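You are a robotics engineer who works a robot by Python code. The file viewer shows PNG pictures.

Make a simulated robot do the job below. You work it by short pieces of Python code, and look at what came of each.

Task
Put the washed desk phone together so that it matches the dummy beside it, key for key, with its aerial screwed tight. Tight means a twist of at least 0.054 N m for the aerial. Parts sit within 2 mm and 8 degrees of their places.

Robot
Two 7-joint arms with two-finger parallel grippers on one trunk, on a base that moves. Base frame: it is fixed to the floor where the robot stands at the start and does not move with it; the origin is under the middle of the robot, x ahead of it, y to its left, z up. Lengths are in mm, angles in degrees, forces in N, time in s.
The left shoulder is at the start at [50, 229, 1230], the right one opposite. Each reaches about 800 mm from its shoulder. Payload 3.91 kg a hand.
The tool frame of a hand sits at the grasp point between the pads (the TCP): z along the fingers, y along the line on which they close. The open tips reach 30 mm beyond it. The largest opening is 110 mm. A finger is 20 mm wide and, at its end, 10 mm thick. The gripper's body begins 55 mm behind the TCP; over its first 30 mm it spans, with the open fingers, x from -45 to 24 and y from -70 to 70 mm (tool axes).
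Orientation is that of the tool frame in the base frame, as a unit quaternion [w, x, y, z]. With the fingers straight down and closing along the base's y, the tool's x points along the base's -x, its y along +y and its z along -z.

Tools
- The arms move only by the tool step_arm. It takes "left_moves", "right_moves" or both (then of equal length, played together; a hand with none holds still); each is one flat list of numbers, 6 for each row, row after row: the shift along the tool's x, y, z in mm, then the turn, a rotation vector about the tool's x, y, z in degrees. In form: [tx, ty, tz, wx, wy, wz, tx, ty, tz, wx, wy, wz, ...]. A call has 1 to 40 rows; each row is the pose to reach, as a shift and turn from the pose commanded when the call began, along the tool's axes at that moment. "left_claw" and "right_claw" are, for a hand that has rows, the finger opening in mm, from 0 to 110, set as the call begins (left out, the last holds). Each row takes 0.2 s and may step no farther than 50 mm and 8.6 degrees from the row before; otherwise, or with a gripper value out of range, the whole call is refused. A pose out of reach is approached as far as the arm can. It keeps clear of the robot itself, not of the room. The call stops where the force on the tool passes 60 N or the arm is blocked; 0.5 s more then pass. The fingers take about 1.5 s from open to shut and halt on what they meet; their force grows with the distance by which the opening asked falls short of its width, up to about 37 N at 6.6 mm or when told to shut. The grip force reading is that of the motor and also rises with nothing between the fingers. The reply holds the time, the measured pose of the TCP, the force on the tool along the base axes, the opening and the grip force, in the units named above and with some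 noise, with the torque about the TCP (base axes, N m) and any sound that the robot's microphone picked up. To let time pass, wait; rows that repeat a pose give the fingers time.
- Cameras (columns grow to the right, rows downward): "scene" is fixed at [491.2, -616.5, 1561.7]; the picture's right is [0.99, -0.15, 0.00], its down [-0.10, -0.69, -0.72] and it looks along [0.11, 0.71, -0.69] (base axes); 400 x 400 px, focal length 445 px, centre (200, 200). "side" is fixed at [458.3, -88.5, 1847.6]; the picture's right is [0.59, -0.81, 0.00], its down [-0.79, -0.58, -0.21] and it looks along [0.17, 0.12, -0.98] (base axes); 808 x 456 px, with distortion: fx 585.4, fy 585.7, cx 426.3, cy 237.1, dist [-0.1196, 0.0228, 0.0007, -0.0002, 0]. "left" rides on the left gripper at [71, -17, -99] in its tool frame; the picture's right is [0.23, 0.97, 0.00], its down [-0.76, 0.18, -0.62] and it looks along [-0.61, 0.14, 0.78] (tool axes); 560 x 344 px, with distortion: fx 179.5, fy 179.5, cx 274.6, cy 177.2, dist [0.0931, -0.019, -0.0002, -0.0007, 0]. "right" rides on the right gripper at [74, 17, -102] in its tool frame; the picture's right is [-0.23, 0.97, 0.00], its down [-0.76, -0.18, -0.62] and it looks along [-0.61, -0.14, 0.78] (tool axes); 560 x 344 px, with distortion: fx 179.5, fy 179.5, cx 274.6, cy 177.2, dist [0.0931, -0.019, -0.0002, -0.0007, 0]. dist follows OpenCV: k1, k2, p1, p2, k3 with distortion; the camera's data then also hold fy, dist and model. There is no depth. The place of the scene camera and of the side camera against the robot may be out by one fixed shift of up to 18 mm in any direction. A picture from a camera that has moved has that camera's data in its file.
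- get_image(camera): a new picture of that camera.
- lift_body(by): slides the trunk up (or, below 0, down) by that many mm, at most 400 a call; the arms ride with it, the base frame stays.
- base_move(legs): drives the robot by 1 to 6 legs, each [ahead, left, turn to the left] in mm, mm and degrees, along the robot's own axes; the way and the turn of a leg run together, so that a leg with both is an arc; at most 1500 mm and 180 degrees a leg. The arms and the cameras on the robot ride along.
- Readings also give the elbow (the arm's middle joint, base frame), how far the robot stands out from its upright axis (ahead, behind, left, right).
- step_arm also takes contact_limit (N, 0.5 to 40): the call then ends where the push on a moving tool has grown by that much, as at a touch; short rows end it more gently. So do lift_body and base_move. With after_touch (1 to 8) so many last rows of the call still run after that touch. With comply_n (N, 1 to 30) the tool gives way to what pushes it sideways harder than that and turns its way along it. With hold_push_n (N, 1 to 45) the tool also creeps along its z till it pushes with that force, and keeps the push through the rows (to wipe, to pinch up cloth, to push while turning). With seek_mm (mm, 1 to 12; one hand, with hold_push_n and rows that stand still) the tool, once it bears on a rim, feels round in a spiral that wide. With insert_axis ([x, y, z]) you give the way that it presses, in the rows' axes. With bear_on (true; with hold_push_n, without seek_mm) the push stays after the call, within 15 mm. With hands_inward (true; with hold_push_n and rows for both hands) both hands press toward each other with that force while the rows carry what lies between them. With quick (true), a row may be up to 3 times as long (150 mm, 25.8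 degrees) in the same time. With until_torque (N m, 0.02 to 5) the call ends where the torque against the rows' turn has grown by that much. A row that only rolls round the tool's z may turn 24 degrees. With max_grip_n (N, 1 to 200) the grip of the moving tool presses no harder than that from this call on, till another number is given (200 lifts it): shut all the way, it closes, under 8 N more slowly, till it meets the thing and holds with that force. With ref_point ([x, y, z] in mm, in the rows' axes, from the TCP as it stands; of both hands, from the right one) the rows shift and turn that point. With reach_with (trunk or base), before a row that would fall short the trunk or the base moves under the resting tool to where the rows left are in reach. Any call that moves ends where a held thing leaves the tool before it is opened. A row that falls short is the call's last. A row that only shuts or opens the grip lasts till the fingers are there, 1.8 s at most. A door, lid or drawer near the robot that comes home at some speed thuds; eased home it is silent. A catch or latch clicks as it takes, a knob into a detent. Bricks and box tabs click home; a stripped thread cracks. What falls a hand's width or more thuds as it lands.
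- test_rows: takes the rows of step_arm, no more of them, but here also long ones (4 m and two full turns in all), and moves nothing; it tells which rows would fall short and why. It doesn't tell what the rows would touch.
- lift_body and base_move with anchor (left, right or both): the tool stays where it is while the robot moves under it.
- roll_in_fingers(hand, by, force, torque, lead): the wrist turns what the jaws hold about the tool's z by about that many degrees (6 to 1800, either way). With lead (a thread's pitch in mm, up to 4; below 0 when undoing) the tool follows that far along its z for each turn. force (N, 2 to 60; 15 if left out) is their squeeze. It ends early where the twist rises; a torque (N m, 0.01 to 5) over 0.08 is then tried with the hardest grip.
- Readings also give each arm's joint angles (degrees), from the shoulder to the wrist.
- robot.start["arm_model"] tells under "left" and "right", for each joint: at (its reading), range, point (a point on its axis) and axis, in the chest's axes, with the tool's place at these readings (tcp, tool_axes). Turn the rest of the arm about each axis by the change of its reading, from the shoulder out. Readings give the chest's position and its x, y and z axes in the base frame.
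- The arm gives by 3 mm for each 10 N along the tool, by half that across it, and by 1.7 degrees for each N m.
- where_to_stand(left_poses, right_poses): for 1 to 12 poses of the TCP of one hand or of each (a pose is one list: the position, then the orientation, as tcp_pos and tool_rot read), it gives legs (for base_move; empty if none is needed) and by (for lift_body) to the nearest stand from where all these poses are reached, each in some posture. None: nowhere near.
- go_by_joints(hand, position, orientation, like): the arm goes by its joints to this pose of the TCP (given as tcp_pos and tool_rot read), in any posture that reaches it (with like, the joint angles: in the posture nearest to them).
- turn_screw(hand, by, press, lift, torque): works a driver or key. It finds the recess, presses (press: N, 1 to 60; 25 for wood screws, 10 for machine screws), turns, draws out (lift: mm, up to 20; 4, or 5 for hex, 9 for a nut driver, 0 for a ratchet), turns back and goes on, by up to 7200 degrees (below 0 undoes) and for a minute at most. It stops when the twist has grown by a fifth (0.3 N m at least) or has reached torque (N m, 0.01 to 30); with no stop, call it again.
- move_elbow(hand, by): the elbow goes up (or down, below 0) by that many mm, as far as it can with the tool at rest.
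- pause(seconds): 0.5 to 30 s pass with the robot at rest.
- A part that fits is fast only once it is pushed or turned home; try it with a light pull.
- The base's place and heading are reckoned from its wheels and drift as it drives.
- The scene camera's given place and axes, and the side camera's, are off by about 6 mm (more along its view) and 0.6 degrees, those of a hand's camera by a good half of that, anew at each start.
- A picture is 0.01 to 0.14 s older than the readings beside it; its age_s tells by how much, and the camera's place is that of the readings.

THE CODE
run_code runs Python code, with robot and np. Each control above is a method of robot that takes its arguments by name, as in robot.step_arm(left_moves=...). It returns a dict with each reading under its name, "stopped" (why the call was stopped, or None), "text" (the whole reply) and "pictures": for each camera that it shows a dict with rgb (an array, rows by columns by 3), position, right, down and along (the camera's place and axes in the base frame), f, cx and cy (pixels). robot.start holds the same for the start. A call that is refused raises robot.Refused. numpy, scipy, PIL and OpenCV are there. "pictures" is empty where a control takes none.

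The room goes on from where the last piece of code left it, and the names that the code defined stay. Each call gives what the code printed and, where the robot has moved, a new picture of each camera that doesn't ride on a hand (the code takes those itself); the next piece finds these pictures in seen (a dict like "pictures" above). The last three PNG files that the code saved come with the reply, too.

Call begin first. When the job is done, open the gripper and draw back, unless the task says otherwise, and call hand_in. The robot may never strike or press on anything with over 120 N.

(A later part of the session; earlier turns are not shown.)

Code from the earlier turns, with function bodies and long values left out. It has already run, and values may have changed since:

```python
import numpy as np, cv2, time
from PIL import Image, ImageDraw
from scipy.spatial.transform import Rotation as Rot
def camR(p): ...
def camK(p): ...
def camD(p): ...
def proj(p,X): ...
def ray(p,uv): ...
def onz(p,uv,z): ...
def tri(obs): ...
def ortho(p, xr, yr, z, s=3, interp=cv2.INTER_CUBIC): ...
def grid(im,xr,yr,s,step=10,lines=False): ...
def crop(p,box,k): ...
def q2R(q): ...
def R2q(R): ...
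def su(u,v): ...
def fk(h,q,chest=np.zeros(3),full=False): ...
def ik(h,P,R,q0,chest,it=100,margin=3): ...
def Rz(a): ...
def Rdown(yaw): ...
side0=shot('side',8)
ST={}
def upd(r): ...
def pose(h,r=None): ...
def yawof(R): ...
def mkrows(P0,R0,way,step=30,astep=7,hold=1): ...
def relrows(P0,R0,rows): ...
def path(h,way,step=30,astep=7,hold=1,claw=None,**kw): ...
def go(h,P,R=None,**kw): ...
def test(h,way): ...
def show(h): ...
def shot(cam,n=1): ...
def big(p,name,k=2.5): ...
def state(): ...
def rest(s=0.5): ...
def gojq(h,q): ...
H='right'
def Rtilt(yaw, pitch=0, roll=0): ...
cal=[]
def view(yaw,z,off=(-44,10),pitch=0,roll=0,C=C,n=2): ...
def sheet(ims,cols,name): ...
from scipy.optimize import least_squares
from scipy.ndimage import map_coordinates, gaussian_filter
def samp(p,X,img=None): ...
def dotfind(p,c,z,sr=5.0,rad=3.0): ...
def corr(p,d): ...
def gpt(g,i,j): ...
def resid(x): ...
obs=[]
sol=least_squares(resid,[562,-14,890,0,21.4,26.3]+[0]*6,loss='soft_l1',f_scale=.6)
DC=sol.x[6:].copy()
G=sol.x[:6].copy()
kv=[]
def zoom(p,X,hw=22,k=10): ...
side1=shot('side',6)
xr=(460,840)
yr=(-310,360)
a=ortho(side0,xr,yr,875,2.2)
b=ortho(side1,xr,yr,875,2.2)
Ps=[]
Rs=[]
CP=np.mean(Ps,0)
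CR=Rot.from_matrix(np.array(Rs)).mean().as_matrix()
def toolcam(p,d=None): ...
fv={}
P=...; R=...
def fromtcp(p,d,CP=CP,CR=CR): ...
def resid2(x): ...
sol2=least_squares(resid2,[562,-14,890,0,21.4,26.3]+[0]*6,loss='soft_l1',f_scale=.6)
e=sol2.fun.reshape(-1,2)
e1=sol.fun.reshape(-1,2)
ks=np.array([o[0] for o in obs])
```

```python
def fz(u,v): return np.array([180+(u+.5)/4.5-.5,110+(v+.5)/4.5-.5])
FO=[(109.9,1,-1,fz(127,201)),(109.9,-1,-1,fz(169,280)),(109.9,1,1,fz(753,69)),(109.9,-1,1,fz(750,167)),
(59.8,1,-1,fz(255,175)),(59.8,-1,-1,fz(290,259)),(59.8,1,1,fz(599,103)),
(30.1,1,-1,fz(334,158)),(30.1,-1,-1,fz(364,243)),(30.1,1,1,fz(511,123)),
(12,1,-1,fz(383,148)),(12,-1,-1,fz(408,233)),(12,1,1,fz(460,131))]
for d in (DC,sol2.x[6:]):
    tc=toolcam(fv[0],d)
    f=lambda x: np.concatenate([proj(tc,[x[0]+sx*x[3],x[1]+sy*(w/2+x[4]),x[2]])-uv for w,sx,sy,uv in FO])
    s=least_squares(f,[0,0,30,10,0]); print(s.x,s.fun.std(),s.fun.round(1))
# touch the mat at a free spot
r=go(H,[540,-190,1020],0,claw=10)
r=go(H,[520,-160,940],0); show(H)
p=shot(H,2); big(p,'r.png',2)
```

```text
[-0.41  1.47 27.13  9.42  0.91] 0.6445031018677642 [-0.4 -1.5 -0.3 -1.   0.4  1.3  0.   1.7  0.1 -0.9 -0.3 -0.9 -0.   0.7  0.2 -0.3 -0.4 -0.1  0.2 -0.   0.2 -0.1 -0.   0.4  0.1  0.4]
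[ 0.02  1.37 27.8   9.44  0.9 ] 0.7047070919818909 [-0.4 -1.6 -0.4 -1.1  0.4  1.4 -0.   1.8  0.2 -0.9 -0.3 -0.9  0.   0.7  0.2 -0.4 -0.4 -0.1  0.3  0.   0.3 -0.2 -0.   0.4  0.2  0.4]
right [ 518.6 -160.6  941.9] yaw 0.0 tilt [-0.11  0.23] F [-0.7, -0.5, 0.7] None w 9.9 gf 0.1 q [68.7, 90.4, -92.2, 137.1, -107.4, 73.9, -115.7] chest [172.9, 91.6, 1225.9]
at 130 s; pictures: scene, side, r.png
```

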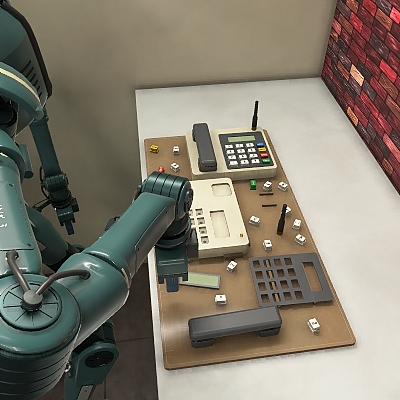

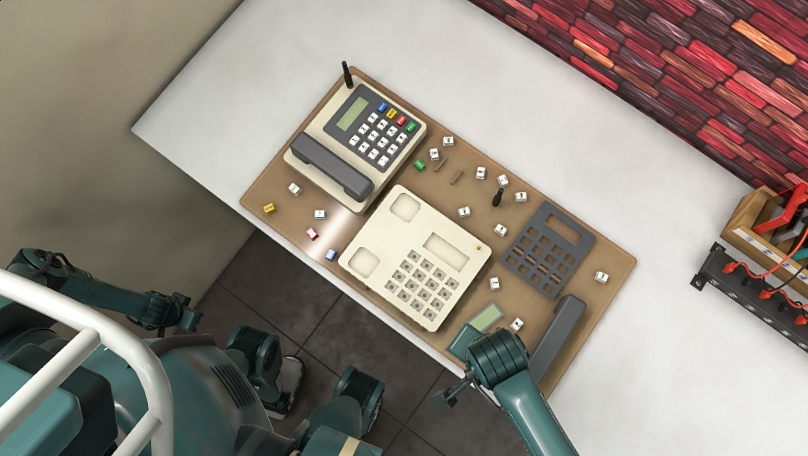

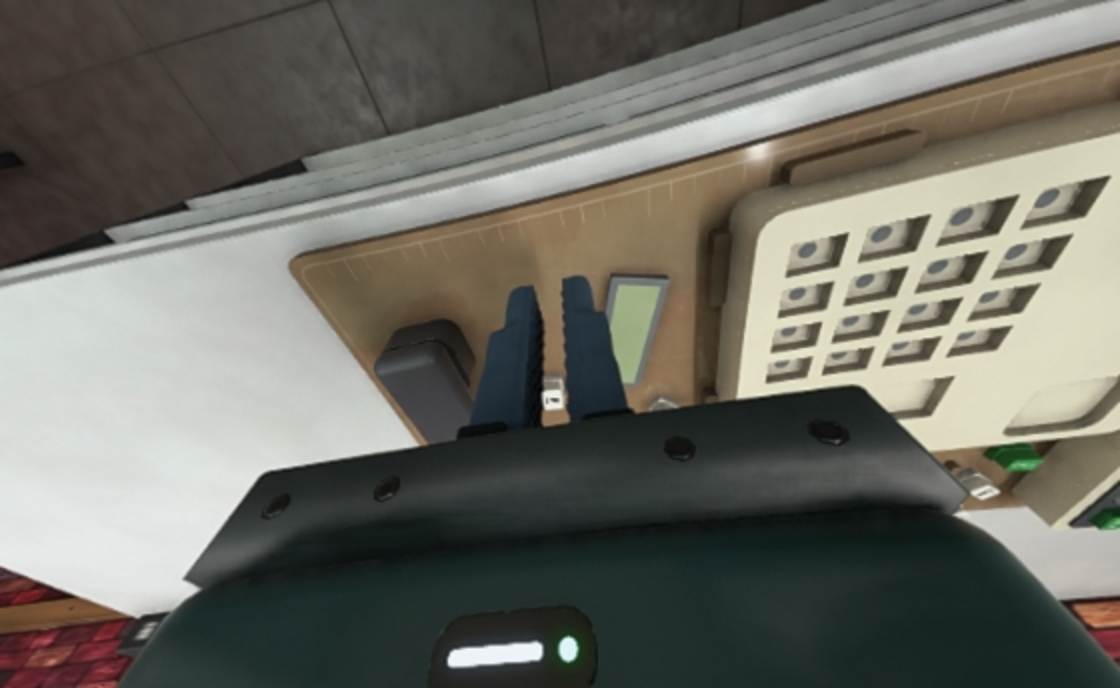

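```python
r=go(H,[519,-163,912],0); show(H)
P,R=pose(H)
r=go(H,P-[0,0,26],R,step=1.5,contact_limit=2.5,hold=0); show(H); print(r['text'].splitlines()[-3:])
rest(1); show(H); pt1=shot(H,2)
P,R=pose(H); r=go(H,P+[0,0,75],R); show(H)
```

```text
right [ 518.6 -163.9  911.8] yaw 0.0 tilt [ 0.23 -0.11] F [-0.9, -0.6, -0.4] None w 9.9 gf 0.0 q [64.9, 88.3, -95.0, 134.6, -113.1, 69.7, -114.3] chest [172.9, 91.5, 1225.9]
STOPPED: stopped in row 12 (right hand): the force on the tool changed by as much as was asked; the commanded pose now lies on the row's line, as far along as the tool got
right [ 519.3 -161.9  898.1] yaw -0.1 tilt [ 0.46 -0.23] F [0.1, 0.1, 0.3] None w 9.9 gf 0.1 q [64.1, 86.9, -96.7, 133.3, -115.0, 68.0, -113.4] chest [172.7, 91.5, 1225.5]
['chest axes: [[0.9658, 0.2593, 0.0001], [-0.2593, 0.9658, 0.0], [-0.0001, 0.0, 1.0]]', 'stops so far: 1', "stopped in row 12 (right hand): the force on the tool changed by as much as was asked; the commanded pose now lies on the row's line, as far along as the tool got"]
right [ 519.5 -162.   898.1] yaw -0.1 tilt [ 0.46 -0.23] F [0.4, -0.4, -0.2] [-0.2, 0.03, 0.33] w 9.9 gf 0.1 q [64.1, 86.9, -96.7, 133.3, -115.1, 68.0, -113.3] chest [172.8, 91.5, 1225.6]
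right [ 517.4 -162.3  975.5] yaw -0.1 tilt [ 0.46 -0.23] F [0.8, -0.4, -0.4] None w 9.9 gf 0.1 q [71.1, 92.7, -87.1, 139.7, -102.3, 79.0, -116.7] chest [172.8, 91.6, 1225.6]
at 135 s; pictures: scene, side
```

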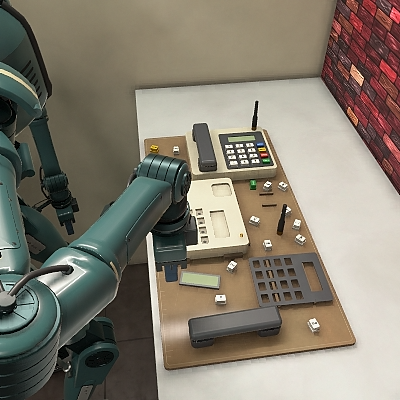

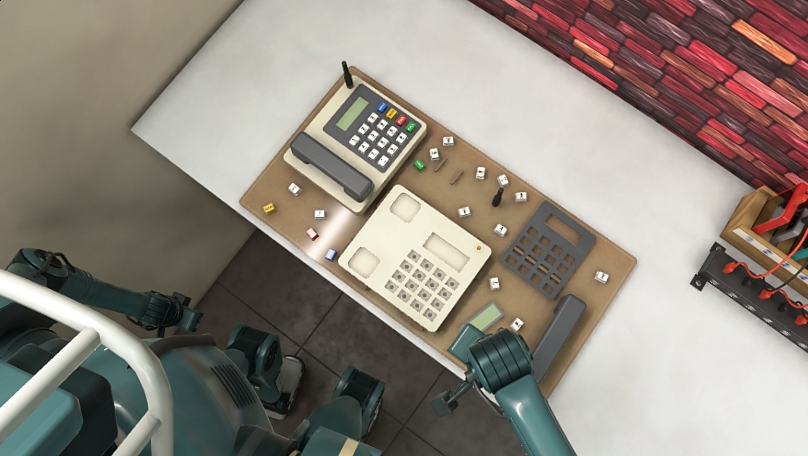

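```python
r=path(H,[([520,-160,1010],Rdown(0)),([592,60,1010],Rdown(0)),([592,70,945],Rdown(0))]); show(H)
P,R=pose(H)
r=go(H,P-[0,0,26],R,step=1.5,contact_limit=3,hold=0); show(H)
rest(1); show(H); pt2=shot(H,3)
P,R=pose(H); r=go(H,P+[0,0,75],R); show(H)
big(pt2,'r.png',2)
```

```text
right [592.2  69.4 944.5] yaw -0.1 tilt [-0.11  0.11] F [0.0, 0.6, 1.0] None w 9.9 gf 0.0 q [71.9, 39.4, -86.7, 111.7, -105.8, 87.3, -92.6] chest [172.6, 91.3, 1228.0]
STOPPED: stopped in row 12 (right hand): the force on the tool changed by as much as was asked; the commanded pose now lies on the row's line, as far along as the tool got
right [592.9  70.5 927.9] yaw -0.1 tilt [-0.11  0.11] F [-0.2, -0.9, 0.2] None w 9.9 gf 0.0 q [70.5, 39.0, -87.6, 110.3, -107.5, 85.8, -93.3] chest [172.6, 91.3, 1228.0]
right [592.9  70.4 927.9] yaw -0.1 tilt [-0.11  0.23] F [-0.3, -0.3, 0.1] [0.07, 0.37, 0.22] w 9.9 gf 0.0 q [70.5, 39.0, -87.6, 110.3, -107.5, 85.7, -93.3] chest [172.6, 91.4, 1228.0]
right [ 594.7   70.2 1003. ] yaw -0.1 tilt [-0.11  0.23] F [0.0, 0.0, 0.9] None w 9.9 gf 0.1 q [77.6, 39.7, -82.2, 113.8, -98.7, 93.3, -91.8] chest [172.5, 91.4, 1228.0]
at 143 s; pictures: scene, side, r.png
```

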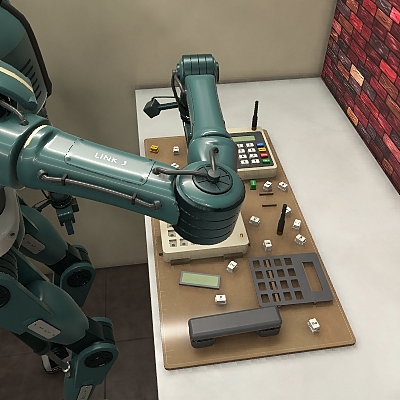

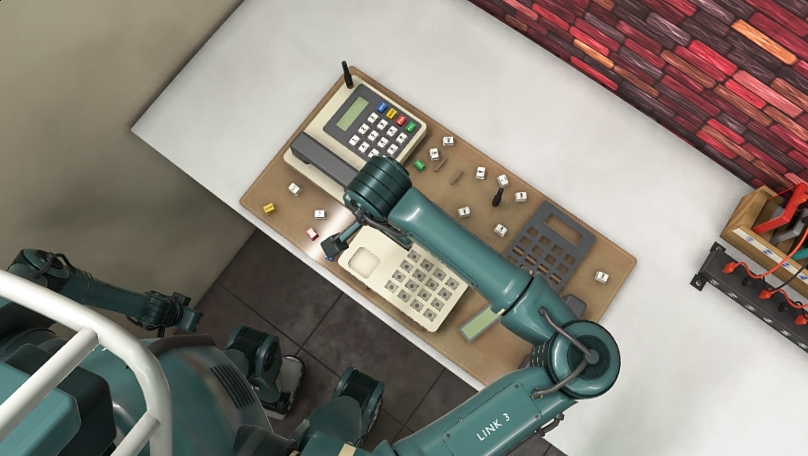

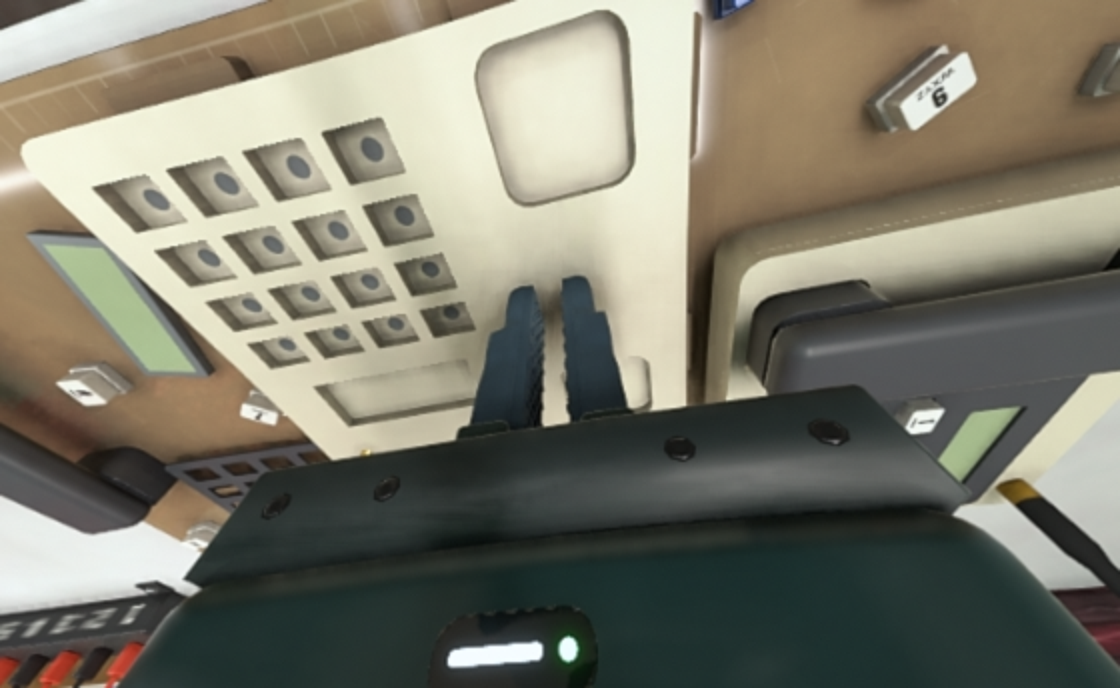

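```python
CP0=np.array([74.,17,-102])
def mkcam(p,P,R,ex):
    # P,R: tool pose ; ex: (pos in tool, R cam<-tool)
    q=dict(p); q['position']=P+R@ex[0]; q['right'],q['down'],q['along']=ex[1]@R.T; q['P']=P; q['Rt']=R; return q
def prior(p):
    Rc=(CR.T@camR(p)).T   # tool rotation from camera reading
    Pc=p['position']-Rc@CP
    return (Pc+p['tcp'])/2, Rot.from_matrix(np.array([Rc,p['R']])).mean().as_matrix()
def exof(d): return (CP+d[:3], Rot.from_rotvec(np.radians(d[3:6])).as_matrix()@CR)
def dpose(P,R,d): return P+d[:3], Rot.from_rotvec(np.radians(d[3:6])).as_matrix()@R
if len(cal)==20:
    cal.append(pt2)
    for i in range(4):
        for j in range(4):
            o=dotfind(corr(pt2,DC),gpt(G,i,j),892,rad=3.35)
            if o: obs.append((20,i,j,o[0],o[1]))
pri=[prior(p) for p in cal]
oi=np.array([[o[0],o[1],o[2]] for o in obs]); ouv=np.array([o[3] for o in obs])
def resid3(x):
    g=x[:6]; ex=exof(x[6:12]); out=[]
    GP=np.array([[gpt(g,i,j) for j in range(4)] for i in range(4)])
    for k,p in enumerate(cal):
        d=x[14+6*k:20+6*k]; c=mkcam(p,*dpose(*pri[k],d),ex); m=oi[:,0]==k
        out+= [((proj(c,GP[oi[m,1],oi[m,2]])-ouv[m])/.1).ravel(), d[:3]/.6, d[3:]/.12]
    tc=mkcam(cal[0],np.zeros(3),np.eye(3),ex)
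    out+=[(proj(tc,[sx*x[12],sy*(w/2+x[13]),30])-uv)/.25 for w,sx,sy,uv in FO]
    out+=[[(x[12]-10)/.3,x[13]/.3]]
    return np.concatenate(out)
x0=np.r_[G,np.zeros(6),10,0,np.zeros(6*len(cal))]
s3=least_squares(resid3,x0,loss='soft_l1',f_scale=2,max_nfev=30); x=s3.x
print(x[:14].round(3).tolist(),s3.fun.std()); print(x[14:].reshape(-1,6)); print(s3.fun[-28:]*.25)
cov=np.linalg.inv(s3.jac.T@s3.jac); print(np.sqrt(np.diag(cov))[:14].round(3).tolist())
EX=exof(x[6:12]); G=x[:6].copy(); print(EX)
calc=[mkcam(p,*dpose(*pri[k],x[14+6*k:20+6*k]),EX) for k,p in enumerate(cal)]
print(calc[20]['P'])
```

```text
[561.781, -14.553, 891.558, -0.002, 20.947, 25.943, 0.955, -1.968, 1.545, 0.077, -0.166, 0.176, 9.361, 0.95] 0.5175465891764419
[[-0.09 -0.31  0.34 -0.   -0.01 -0.01]
 [-0.08  0.65  0.83 -0.01 -0.02 -0.01]
 [-0.22  0.37  0.88  0.03  0.03  0.  ]
 [-0.4  -0.92  0.13 -0.01  0.02 -0.08]
 [ 0.35  0.9   0.05  0.03  0.   -0.02]
 [-0.44  0.59 -0.31  0.01  0.08  0.05]
 [-0.13  0.03 -0.43 -0.01  0.02  0.  ]
 [-0.37 -0.88  0.26 -0.06 -0.02  0.07]
 [-0.51 -1.02 -0.1  -0.04  0.04 -0.07]
 [ 0.18  0.25 -0.06 -0.02 -0.   -0.01]
 [ 0.24  0.09 -0.08 -0.02 -0.02  0.06]
 [-0.27  0.01  0.08  0.    0.01  0.04]
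 [-0.06  0.03 -0.29  0.01  0.03 -0.01]
 [ 0.52  1.09 -0.32 -0.02  0.03  0.05]
 [-0.03 -0.09 -0.37  0.02  0.   -0.03]
 [-0.34  0.63 -1.28  0.04 -0.04  0.04]
 [-0.19 -0.31  0.12 -0.05  0.05 -0.01]
 [-0.54 -0.11 -0.17  0.01  0.07 -0.01]
 [ 0.7  -0.25  0.56 -0.04 -0.05  0.01]
 [ 1.33 -0.68 -0.66 -0.01 -0.03 -0.02]
 [ 0.99 -0.09  0.82  0.01  0.1   0.  ]]
[-0.29 -0.14  0.05 -0.05 -0.01 -0.08 -0.08  0.15  0.15 -0.1  -0.02 -0.43 -0.24 -0.04  0.11  0.12 -0.19  0.03  0.08 -0.34  0.09  0.09  0.12  0.32  0.03  0.3  -0.53  0.79]
[0.15, 0.164, 0.517, 0.094, 0.076, 0.094, 0.212, 0.206, 0.304, 0.051, 0.08, 0.069, 0.075, 0.09]
(array([ 74.19,  15.82, -99.8 ]), array([[-0.22,  0.97, -0.  ],
       [-0.76, -0.17, -0.62],
       [-0.61, -0.14,  0.78]]))
[594.39  69.8  928.47]
at 143 s; pictures: none, as the robot has not moved
```

```python
def fingermask(p):
    # True where the scene is visible
    m=np.ones(p['rgb'].shape[:2],np.uint8)
    cv2.fillPoly(m,[np.array([[0,344],[0,300],[92,288],[128,232],[430,189],[490,244],[560,250],[560,344]])],0)
    tc=mkcam(p,np.zeros(3),np.eye(3),EX); w=p['w']
    for sy in (-1,1):
        pts=[[sx*11,sy*(w/2+dy),z] for sx in(-1,1) for dy,z in ((-.8,31),(12,31),(-.8,-55),(18,5),(27,-55))]
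        uv=proj(tc,np.array(pts,float)); cv2.fillConvexPoly(m,cv2.convexHull(np.round(uv).astype(np.int32)),0)
    m[:2]=0;m[:,:2]=0;m[:,-2:]=0
    return cv2.erode(m,np.ones((3,3),np.uint8))
def mosaic(cams,xr,yr,z,s,pw=2):
    acc=0;ws=0
    for p in cams:
        q=dict(p); q['rgb']=p['f32']; im=ortho(q,xr,yr,z,s); q['rgb']=fingermask(p).astype(np.float32); m=ortho(q,xr,yr,z,s,cv2.INTER_LINEAR)>.99
        xs=xr[1]-(np.arange(im.shape[0])+.5)/s; ys=yr[1]-(np.arange(im.shape[1])+.5)/s; Y,X=np.meshgrid(ys,xs)
        h=p['position'][2]-z; d2=(X-p['position'][0])**2+(Y-p['position'][1])**2+h*h
        w=m*(h/d2*150)**(2*pw); acc=acc+im*w[...,None]; ws=ws+w
    return np.clip(acc/np.maximum(ws,1e-20)[...,None],0,255).astype(np.uint8)
xr=(495,695);yr=(-90,140)
grid(mosaic(calc,xr,yr,898,6,3),xr,yr,6,10).save('o.png')
```

```text
at 143 s; pictures: o.png
```

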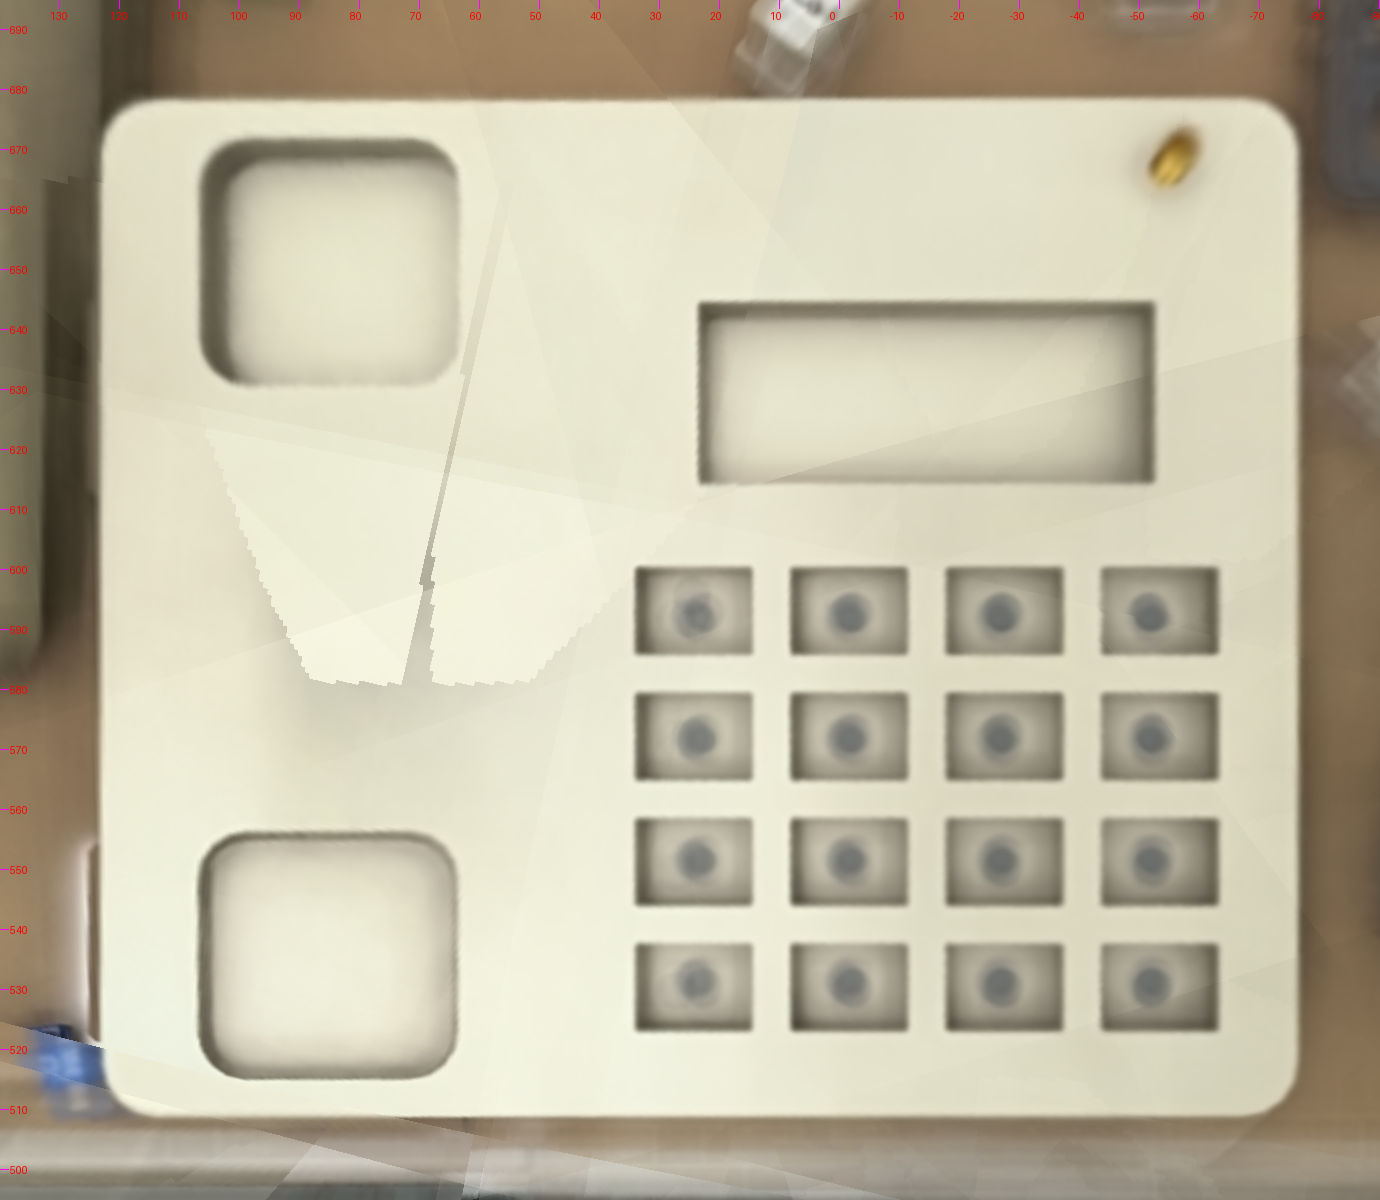

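```python
from scipy.ndimage import spline_filter
def gray(p,ch=None):
    key='_g%s'%str(ch)
    if key not in p:
        g=p['f32'].mean(2) if ch is None else p['f32']@np.array(ch,np.float32)
        p[key]=spline_filter(g,3)
    return p[key]
def fmask(p):
    if '_m' not in p: p['_m']=fingermask(p)
    return p['_m']
def rect_edges(c,hx,hy,z,seg=8,cut=1.5,inward=True,yaw=0,sides=(0,1,2,3)):
    E=[];Rr=Rz(yaw); c=np.array([c[0],c[1],z])
    for si,(n,t,hn,ht) in enumerate([((1,0),(0,1),hx,hy),((-1,0),(0,1),hx,hy),((0,1),(1,0),hy,hx),((0,-1),(1,0),hy,hx)]):
        if si not in sides: continue
        n=Rr@np.r_[n,0.];t=Rr@np.r_[t,0.]; L=ht-cut; k=max(1,int(round(2*L/seg))); b=np.linspace(-L,L,k+1)
        for a0,a1 in zip(b[:-1],b[1:]): E.append([c+n*hn+t*a0,c+n*hn+t*a1,-n if inward else n])
    return E
def meas(c,E,sr=1.5,ch=None,minc=8,mask=True,absg=False):
    # E[:,2] points from bright to dark. returns offset (mm), strength, ok
    E=np.asarray(E); ts=np.arange(-sr-.3,sr+.31,.1); al=np.linspace(0,1,9)
    X=E[:,0,None,None]+(E[:,1]-E[:,0])[:,None,None]*al[None,:,None,None]+E[:,2,None,None]*ts[None,None,:,None]
    uv=proj(c,X); g=gray(c,ch); Hh,W=g.shape
    ins=((uv[...,0]>2)&(uv[...,0]<W-3)&(uv[...,1]>2)&(uv[...,1]<Hh-3)).all((1,2))
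    if mask is not False:
        m=fmask(c) if mask is True else mask
        ins&=m[np.clip(uv[...,1]+.5,0,Hh-1).astype(int),np.clip(uv[...,0]+.5,0,W-1).astype(int)].all((1,2))
    v=map_coordinates(g,[uv[...,1],uv[...,0]],order=3,prefilter=False,mode='nearest').mean(1)
    d=-(v[:,6:]-v[:,:-6])/.6; tt=ts[3:-3]
    if absg: d=np.abs(d)
    k=d.argmax(1); ok=ins&(k>0)&(k<d.shape[1]-1); k=np.clip(k,1,d.shape[1]-2); i=np.arange(len(E))
    a,b,cc=d[i,k-1],d[i,k],d[i,k+1]; off=tt[k]+.1*.5*(a-cc)/np.minimum(a-2*b+cc,-1e-9)
    return off,b,ok&(b>minc)
def edge_obs(c,E,off): 
    E=np.asarray(E); return proj(c,(E[:,0]+E[:,1])/2+E[:,2]*off[:,None])
def edge_res(c,E,uv):
    E=np.asarray(E); M=(E[:,0]+E[:,1])/2; m=proj(c,M); t=proj(c,M+(E[:,1]-E[:,0])*.05)-m; t/=np.linalg.norm(t,axis=1)[:,None]+1e-12
    return (uv-m)[:,0]*t[:,1]-(uv-m)[:,1]*t[:,0]
GC=np.array([561.8,-14.55])
def sock(i,j): return GC+[-(i-1.5)*21,-(j-1.5)*26]
def phone_edges(m,skip=()):
    z=m[0];E=[];tag=[]
    def add(e,t):
        if t not in skip: E.extend(e); tag.extend([t]*len(e))
    for i in range(4):
        for j in range(4): add(rect_edges(sock(i,j),m[1],m[2],z,seg=20,cut=2),(i,j))
    add(rect_edges(m[3:5],m[5],m[6],z,seg=12,cut=2),'disp')
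    add(rect_edges(m[7:9],m[9],m[10],z,seg=12,cut=10),'w1')
    add(rect_edges(m[11:13],m[9],m[10],z,seg=12,cut=10),'w2')
    add(rect_edges(m[13:15],m[15],m[16],z,seg=12,cut=12,inward=False),'out')
    return np.array(E),tag
PM=np.array([898,7.3,9.8,629.5,-14.6,15.15,38.15,535.6,85,20.6,21.5,651.2,85,593.6,23.2,84.8,99.8])
t0=time.time()
for it in range(2):
    E,tag=phone_edges(PM); O=[]
    for c in calc:
        off,st,ok=meas(c,E,1.2,minc=15); O.append((ok,edge_obs(c,E,off)))
    def f(x):
        E,_=phone_edges(x[:17]); return np.concatenate([edge_res(c,E[ok],uv[ok]) for c,(ok,uv) in zip(calc,O)])
    s=least_squares(f,PM,loss='soft_l1',f_scale=.15); PM=s.x; print(PM.round(2).tolist(),s.fun.std(),np.median(np.abs(s.fun)),len(s.fun),time.time()-t0)
```

```text
[897.43, 7.39, 9.87, 629.71, -14.56, 15.32, 38.21, 535.83, 85.23, 20.73, 21.72, 651.59, 85.37, 593.86, 23.43, 85.05, 100.08] 0.13569488201274 0.08408864019203866 1998 4.871881484985352
[897.43, 7.39, 9.87, 629.71, -14.57, 15.32, 38.2, 535.83, 85.23, 20.73, 21.72, 651.59, 85.37, 593.85, 23.43, 85.05, 100.08] 0.13536669173803756 0.08338499463642414 2001 6.824664115905762
at 143 s; pictures: none, as the robot has not moved
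```

```python
def hcam(p): return mkcam(p,*prior(p),EX)
def look(P,R,n=3,claw=None):
    r=go(H,P,R,claw=claw); rest(0.6); c=hcam(shot(H,n)); return c
sv=[]
for P,R in [((580,200,1030),0),((580,250,1030),-30),((690,190,1035),Rtilt(0,-15)),((745,170,1035),Rtilt(0,-12)),((770,60,1020),Rtilt(0,-8)),((780,-50,1020),0),((780,-160,1020),0),((770,-240,1020),0),((640,-200,1020),0)]:
    sv.append(look(P,R,claw=60)); show(H)
    if ST['r']['stopped']: break
sheet([p['rgb'][:250] for p in sv],3,'c.png')
```

```text
right [ 579.2  199.6 1028.6] yaw 0.3 tilt [-0.23  0.11] F [-0.3, 0.3, 0.1] [0.47, 0.59, 0.15] w 60.5 gf 0.1 q [81.5, 15.5, -82.0, 96.9, -97.3, 96.5, -84.8] chest [172.6, 91.4, 1228.0]
right [ 579.1  249.4 1030.1] yaw -29.9 tilt [-0.2 -0.3] F [0.2, -0.7, -0.3] [-0.01, 0.15, 0.02] w 60.5 gf 0.0 q [81.8, 5.9, -81.6, 85.9, -98.5, 97.2, -56.1] chest [172.6, 91.3, 1228.0]
right [ 691.8  190.4 1037.2] yaw -0.3 tilt [15.11  0.31] F [0.3, 0.6, 0.4] [-0.2, -0.07, -0.33] w 60.5 gf 0.0 q [86.7, 17.0, -87.3, 86.1, -108.3, 89.6, -95.9] chest [172.6, 91.3, 1228.0]
right [ 743.6  169.5 1034.4] yaw -0.2 tilt [11.74 -0.25] F [0.1, -0.2, -0.6] [-0.07, -0.03, 0.19] w 60.5 gf 0.1 q [86.8, 16.8, -86.4, 73.1, -104.9, 88.0, -108.7] chest [172.6, 91.4, 1228.0]
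right [ 772.6   62.5 1020.1] yaw 0.2 tilt [8.35 0.02] F [0.8, 0.3, 0.4] [0.41, 0.22, -0.25] w 60.5 gf 0.1 q [84.9, 32.4, -85.7, 78.2, -101.9, 86.5, -119.4] chest [172.6, 91.3, 1228.0]
right [ 779.7  -50.  1020.5] yaw 0.2 tilt [-0.23 -0.12] F [-0.4, 0.5, 0.4] [0.32, 0.06, 0.35] w 60.5 gf 0.1 q [84.3, 44.8, -83.8, 76.4, -94.3, 91.5, -133.9] chest [172.6, 91.4, 1228.0]
right [ 778.4 -161.6 1019.7] yaw -0.2 tilt [-0.23 -0.11] F [-0.9, -0.3, 0.2] [-0.11, -0.32, 0.04] w 60.5 gf 0.1 q [83.0, 57.9, -82.7, 77.4, -93.9, 90.8, -145.5] chest [172.6, 91.3, 1228.0]
right [ 768.2 -241.2 1020.9] yaw -0.3 tilt [0.34 0.34] F [0.2, 0.2, 0.9] [-0.45, 0.01, 0.17] w 60.5 gf 0.1 q [81.8, 66.8, -81.5, 76.5, -93.2, 89.7, -155.2] chest [172.6, 91.4, 1228.0]
right [ 640.1 -199.4 1018.6] yaw 0.2 tilt [ 0.   -0.11] F [-0.2, -0.1, 0.2] [-0.04, 0.15, -0.07] w 60.5 gf 0.2 q [77.8, 82.9, -80.6, 112.9, -92.4, 88.3, -135.3] chest [172.6, 91.3, 1228.0]
at 161 s; pictures: scene, side, c.png
```

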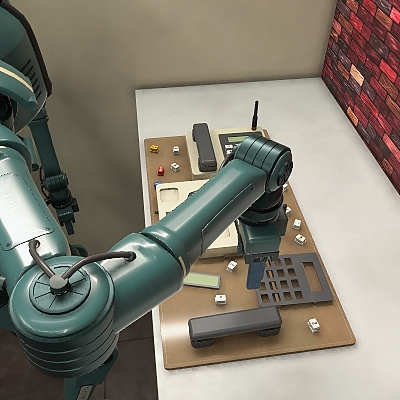

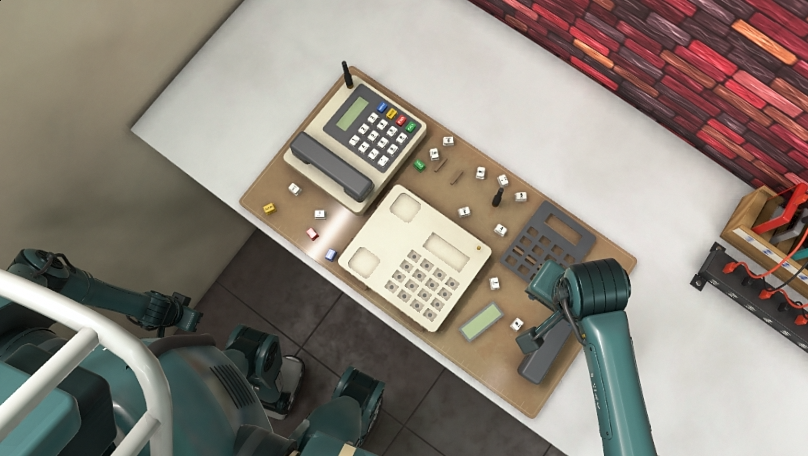

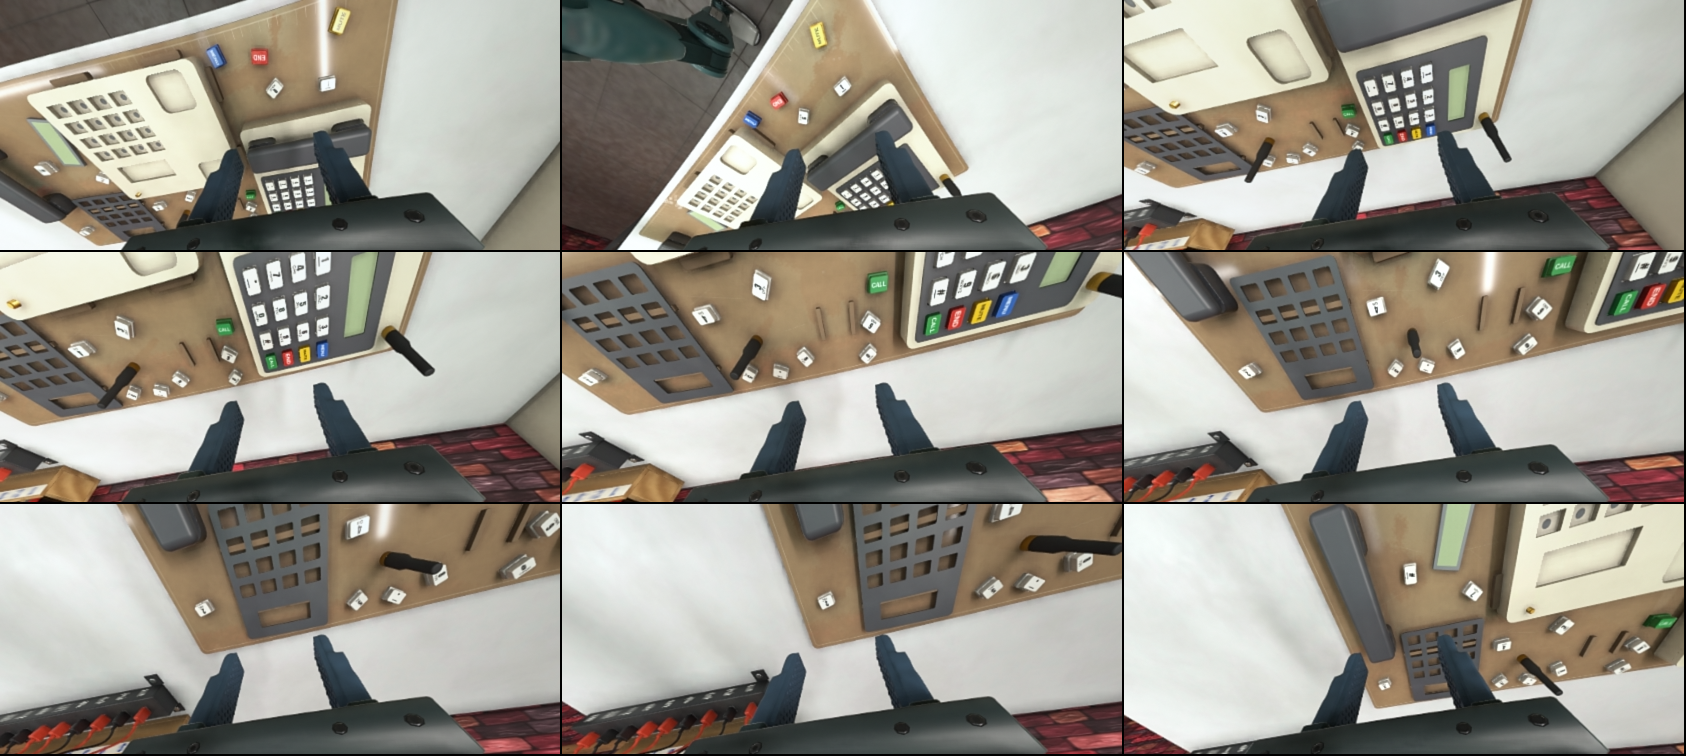

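```python
def sweep(cams,c,hw,zs,s=2):
    hx,hy=(hw,hw) if np.isscalar(hw) else hw
    xr=(c[0]-hx,c[0]+hx);yr=(c[1]-hy,c[1]+hy); sc=[]
    for z in zs:
        ims=[]
        for p in cams:
            q=dict(p); q['rgb']=fmask(p).astype(np.float32)
            if ortho(q,xr,yr,z,1,cv2.INTER_LINEAR).min()<.99: continue
            q['rgb']=p['f32'].mean(2); im=ortho(q,xr,yr,z,s); im=im-im.mean(); ims.append((im/(np.linalg.norm(im)+1e-6)).ravel())
        n=len(ims)
        if n<2: sc.append((-1,n)); continue
        M=np.array(ims); Cc=M@M.T; sc.append(((Cc.sum()-n)/(n*n-n),n))
    sc=np.array(sc); k=sc[:,0].argmax(); return float(zs[k]),round(float(sc[k,0]),2),int(sc[k,1])
print('dummy keys',sweep(sv[2:4],(715,200),25,np.arange(890,920,.5)))
print('dummy disp',sweep(sv[2:4],(725,262),(40,18),np.arange(890,920,.5)))
print('plate',sweep(sv[5:8],(725,-140),35,np.arange(865,895,.5)))
for nm,c in [('4',(715,-58)),('3',(703,6)),('2',(750,-238))]: print(nm,sweep(sv[4:8],c,7,np.arange(872,895,.5)))
print('aerial top',tri([(sv[2],(1251-1124,180)),(sv[3],(102,404-252)),(sv[4],(736-562,376-252)),(sv[6],(438,568-504)),(sv[8],(1559-1124,691-504))]))
print('aerial foot',tri([(sv[2],(1268-1124,141)),(sv[3],(135,366-252)),(sv[4],(757-562,340-252)),(sv[6],(385,558-504)),(sv[8],(1522-1124,660-504))]))
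print('dummy aer top',tri([(sv[2],(1508-1124,158)),(sv[3],(429,372-252))]))
print('dummy aer foot',tri([(sv[2],(1484-1124,116)),(sv[3],(387,330-252))]))
xr=(490,830);yr=(-290,330)
grid(mosaic(sv+[mkcam(p,*prior(p),EX) for p in kv[1:]],xr,yr,882,2.8,6),xr,yr,2.8,20).save('o.png')
```

```text
dummy keys (908.0, 0.91, 2)
dummy disp (890.0, -1.0, 1)
plate (865.0, -1.0, 1)
4 (883.0, 0.69, 2)
3 (872.0, -1.0, 1)
2 (872.0, 0.73, 4)
aerial top (array([755.89, -29.61, 948.83]), [1.7478648935524552, 2.2492188131446587, 1.1697981600073732, 1.6266295074441548, 0.9436858924383871])
aerial foot (array([755.89, -31.3 , 870.02]), [1.0724757467778534, 1.6718919988561456, 1.5716380736947462, 1.1580549644405267, 2.2011107485132064])
dummy aer top (array([776.92, 302.97, 977.3 ]), [0.0775726435709961, 0.10797061526419932])
dummy aer foot (array([770.29, 298.33, 903.71]), [1.2746011419150447, 1.623485578058644])
at 161 s; pictures: o.png
```

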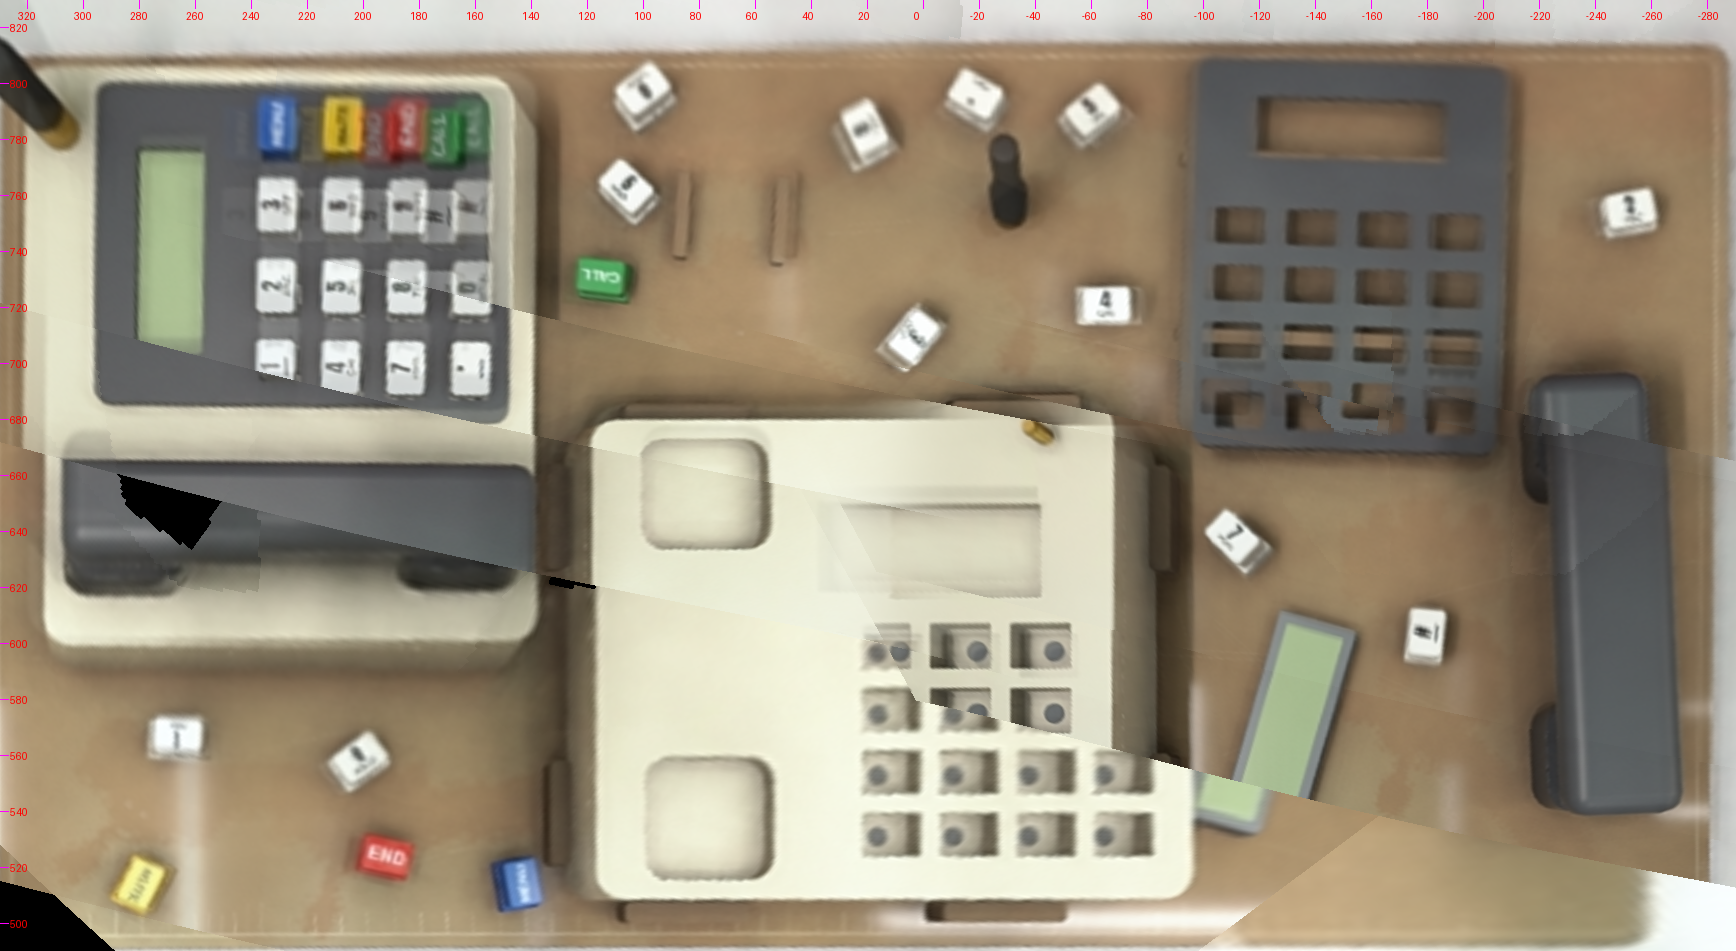

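```python
r=go(H,[690,60,1030],-60,claw=20)
dv=[]
for P,R in [((712,120,975),-90),((725,155,975),-90),((745,140,975),-90),((765,200,975),Rtilt(0,0))]:
    if P[1]==200: go(H,[750,150,1030],0); go(H,[765,200,1030],0)
    dv.append(look(P,R,n=4,claw=20)); show(H)
    if ST['r']['stopped']: break
P,R=pose(H); go(H,P+[0,0,60],R)
print('dummy keys',sweep(dv,(715,200),25,np.arange(900,915,.25)))
print('dummy disp',sweep(dv,(725,262),(40,18),np.arange(890,915,.5)))
xr=(665,800);yr=(140,310)
im=mosaic(dv,xr,yr,908,8,4)
Image.fromarray(np.rot90(im,-1).copy()).save('o.png')
sheet([p['rgb'][:250] for p in dv],2,'c.png')
```

```text
right [711.1 118.7 977.7] yaw -90.0 tilt [-0.08  0.57] F [0.6, 0.7, 0.3] [0.13, 0.22, -0.36] w 20.2 gf 0.2 q [78.6, 25.5, -83.5, 79.7, -100.1, 89.2, -21.4] chest [171.8, 91.7, 1228.3]
right [724.1 155.3 975.4] yaw -89.8 tilt [ 0.24 -0.08] F [0.3, 0.2, -0.2] [0.18, 0.14, -0.01] w 20.2 gf 0.2 q [79.4, 17.5, -84.1, 69.6, -100.7, 89.0, -23.5] chest [171.8, 91.7, 1228.3]
right [745.5 139.2 975.5] yaw -89.8 tilt [ 0.24 -0.08] F [-0.3, -0.3, -0.2] [-0.11, 0.06, -0.07] w 20.2 gf 0.0 q [79.7, 18.3, -83.9, 65.9, -100.4, 88.5, -28.0] chest [171.8, 91.7, 1228.3]
right [765.2 199.8 974.6] yaw 0.1 tilt [0.11 0.  ] F [0.4, -1.0, -0.3] [-0.06, 0.24, 0.02] w 20.2 gf 0.0 q [82.3, 3.1, -87.1, 43.2, -97.2, 86.1, -125.0] chest [171.8, 91.8, 1228.3]
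dummy keys (904.0, 0.98, 3)
dummy disp (890.0, -1.0, 0)
at 175 s; pictures: scene, side, o.png, c.png
```

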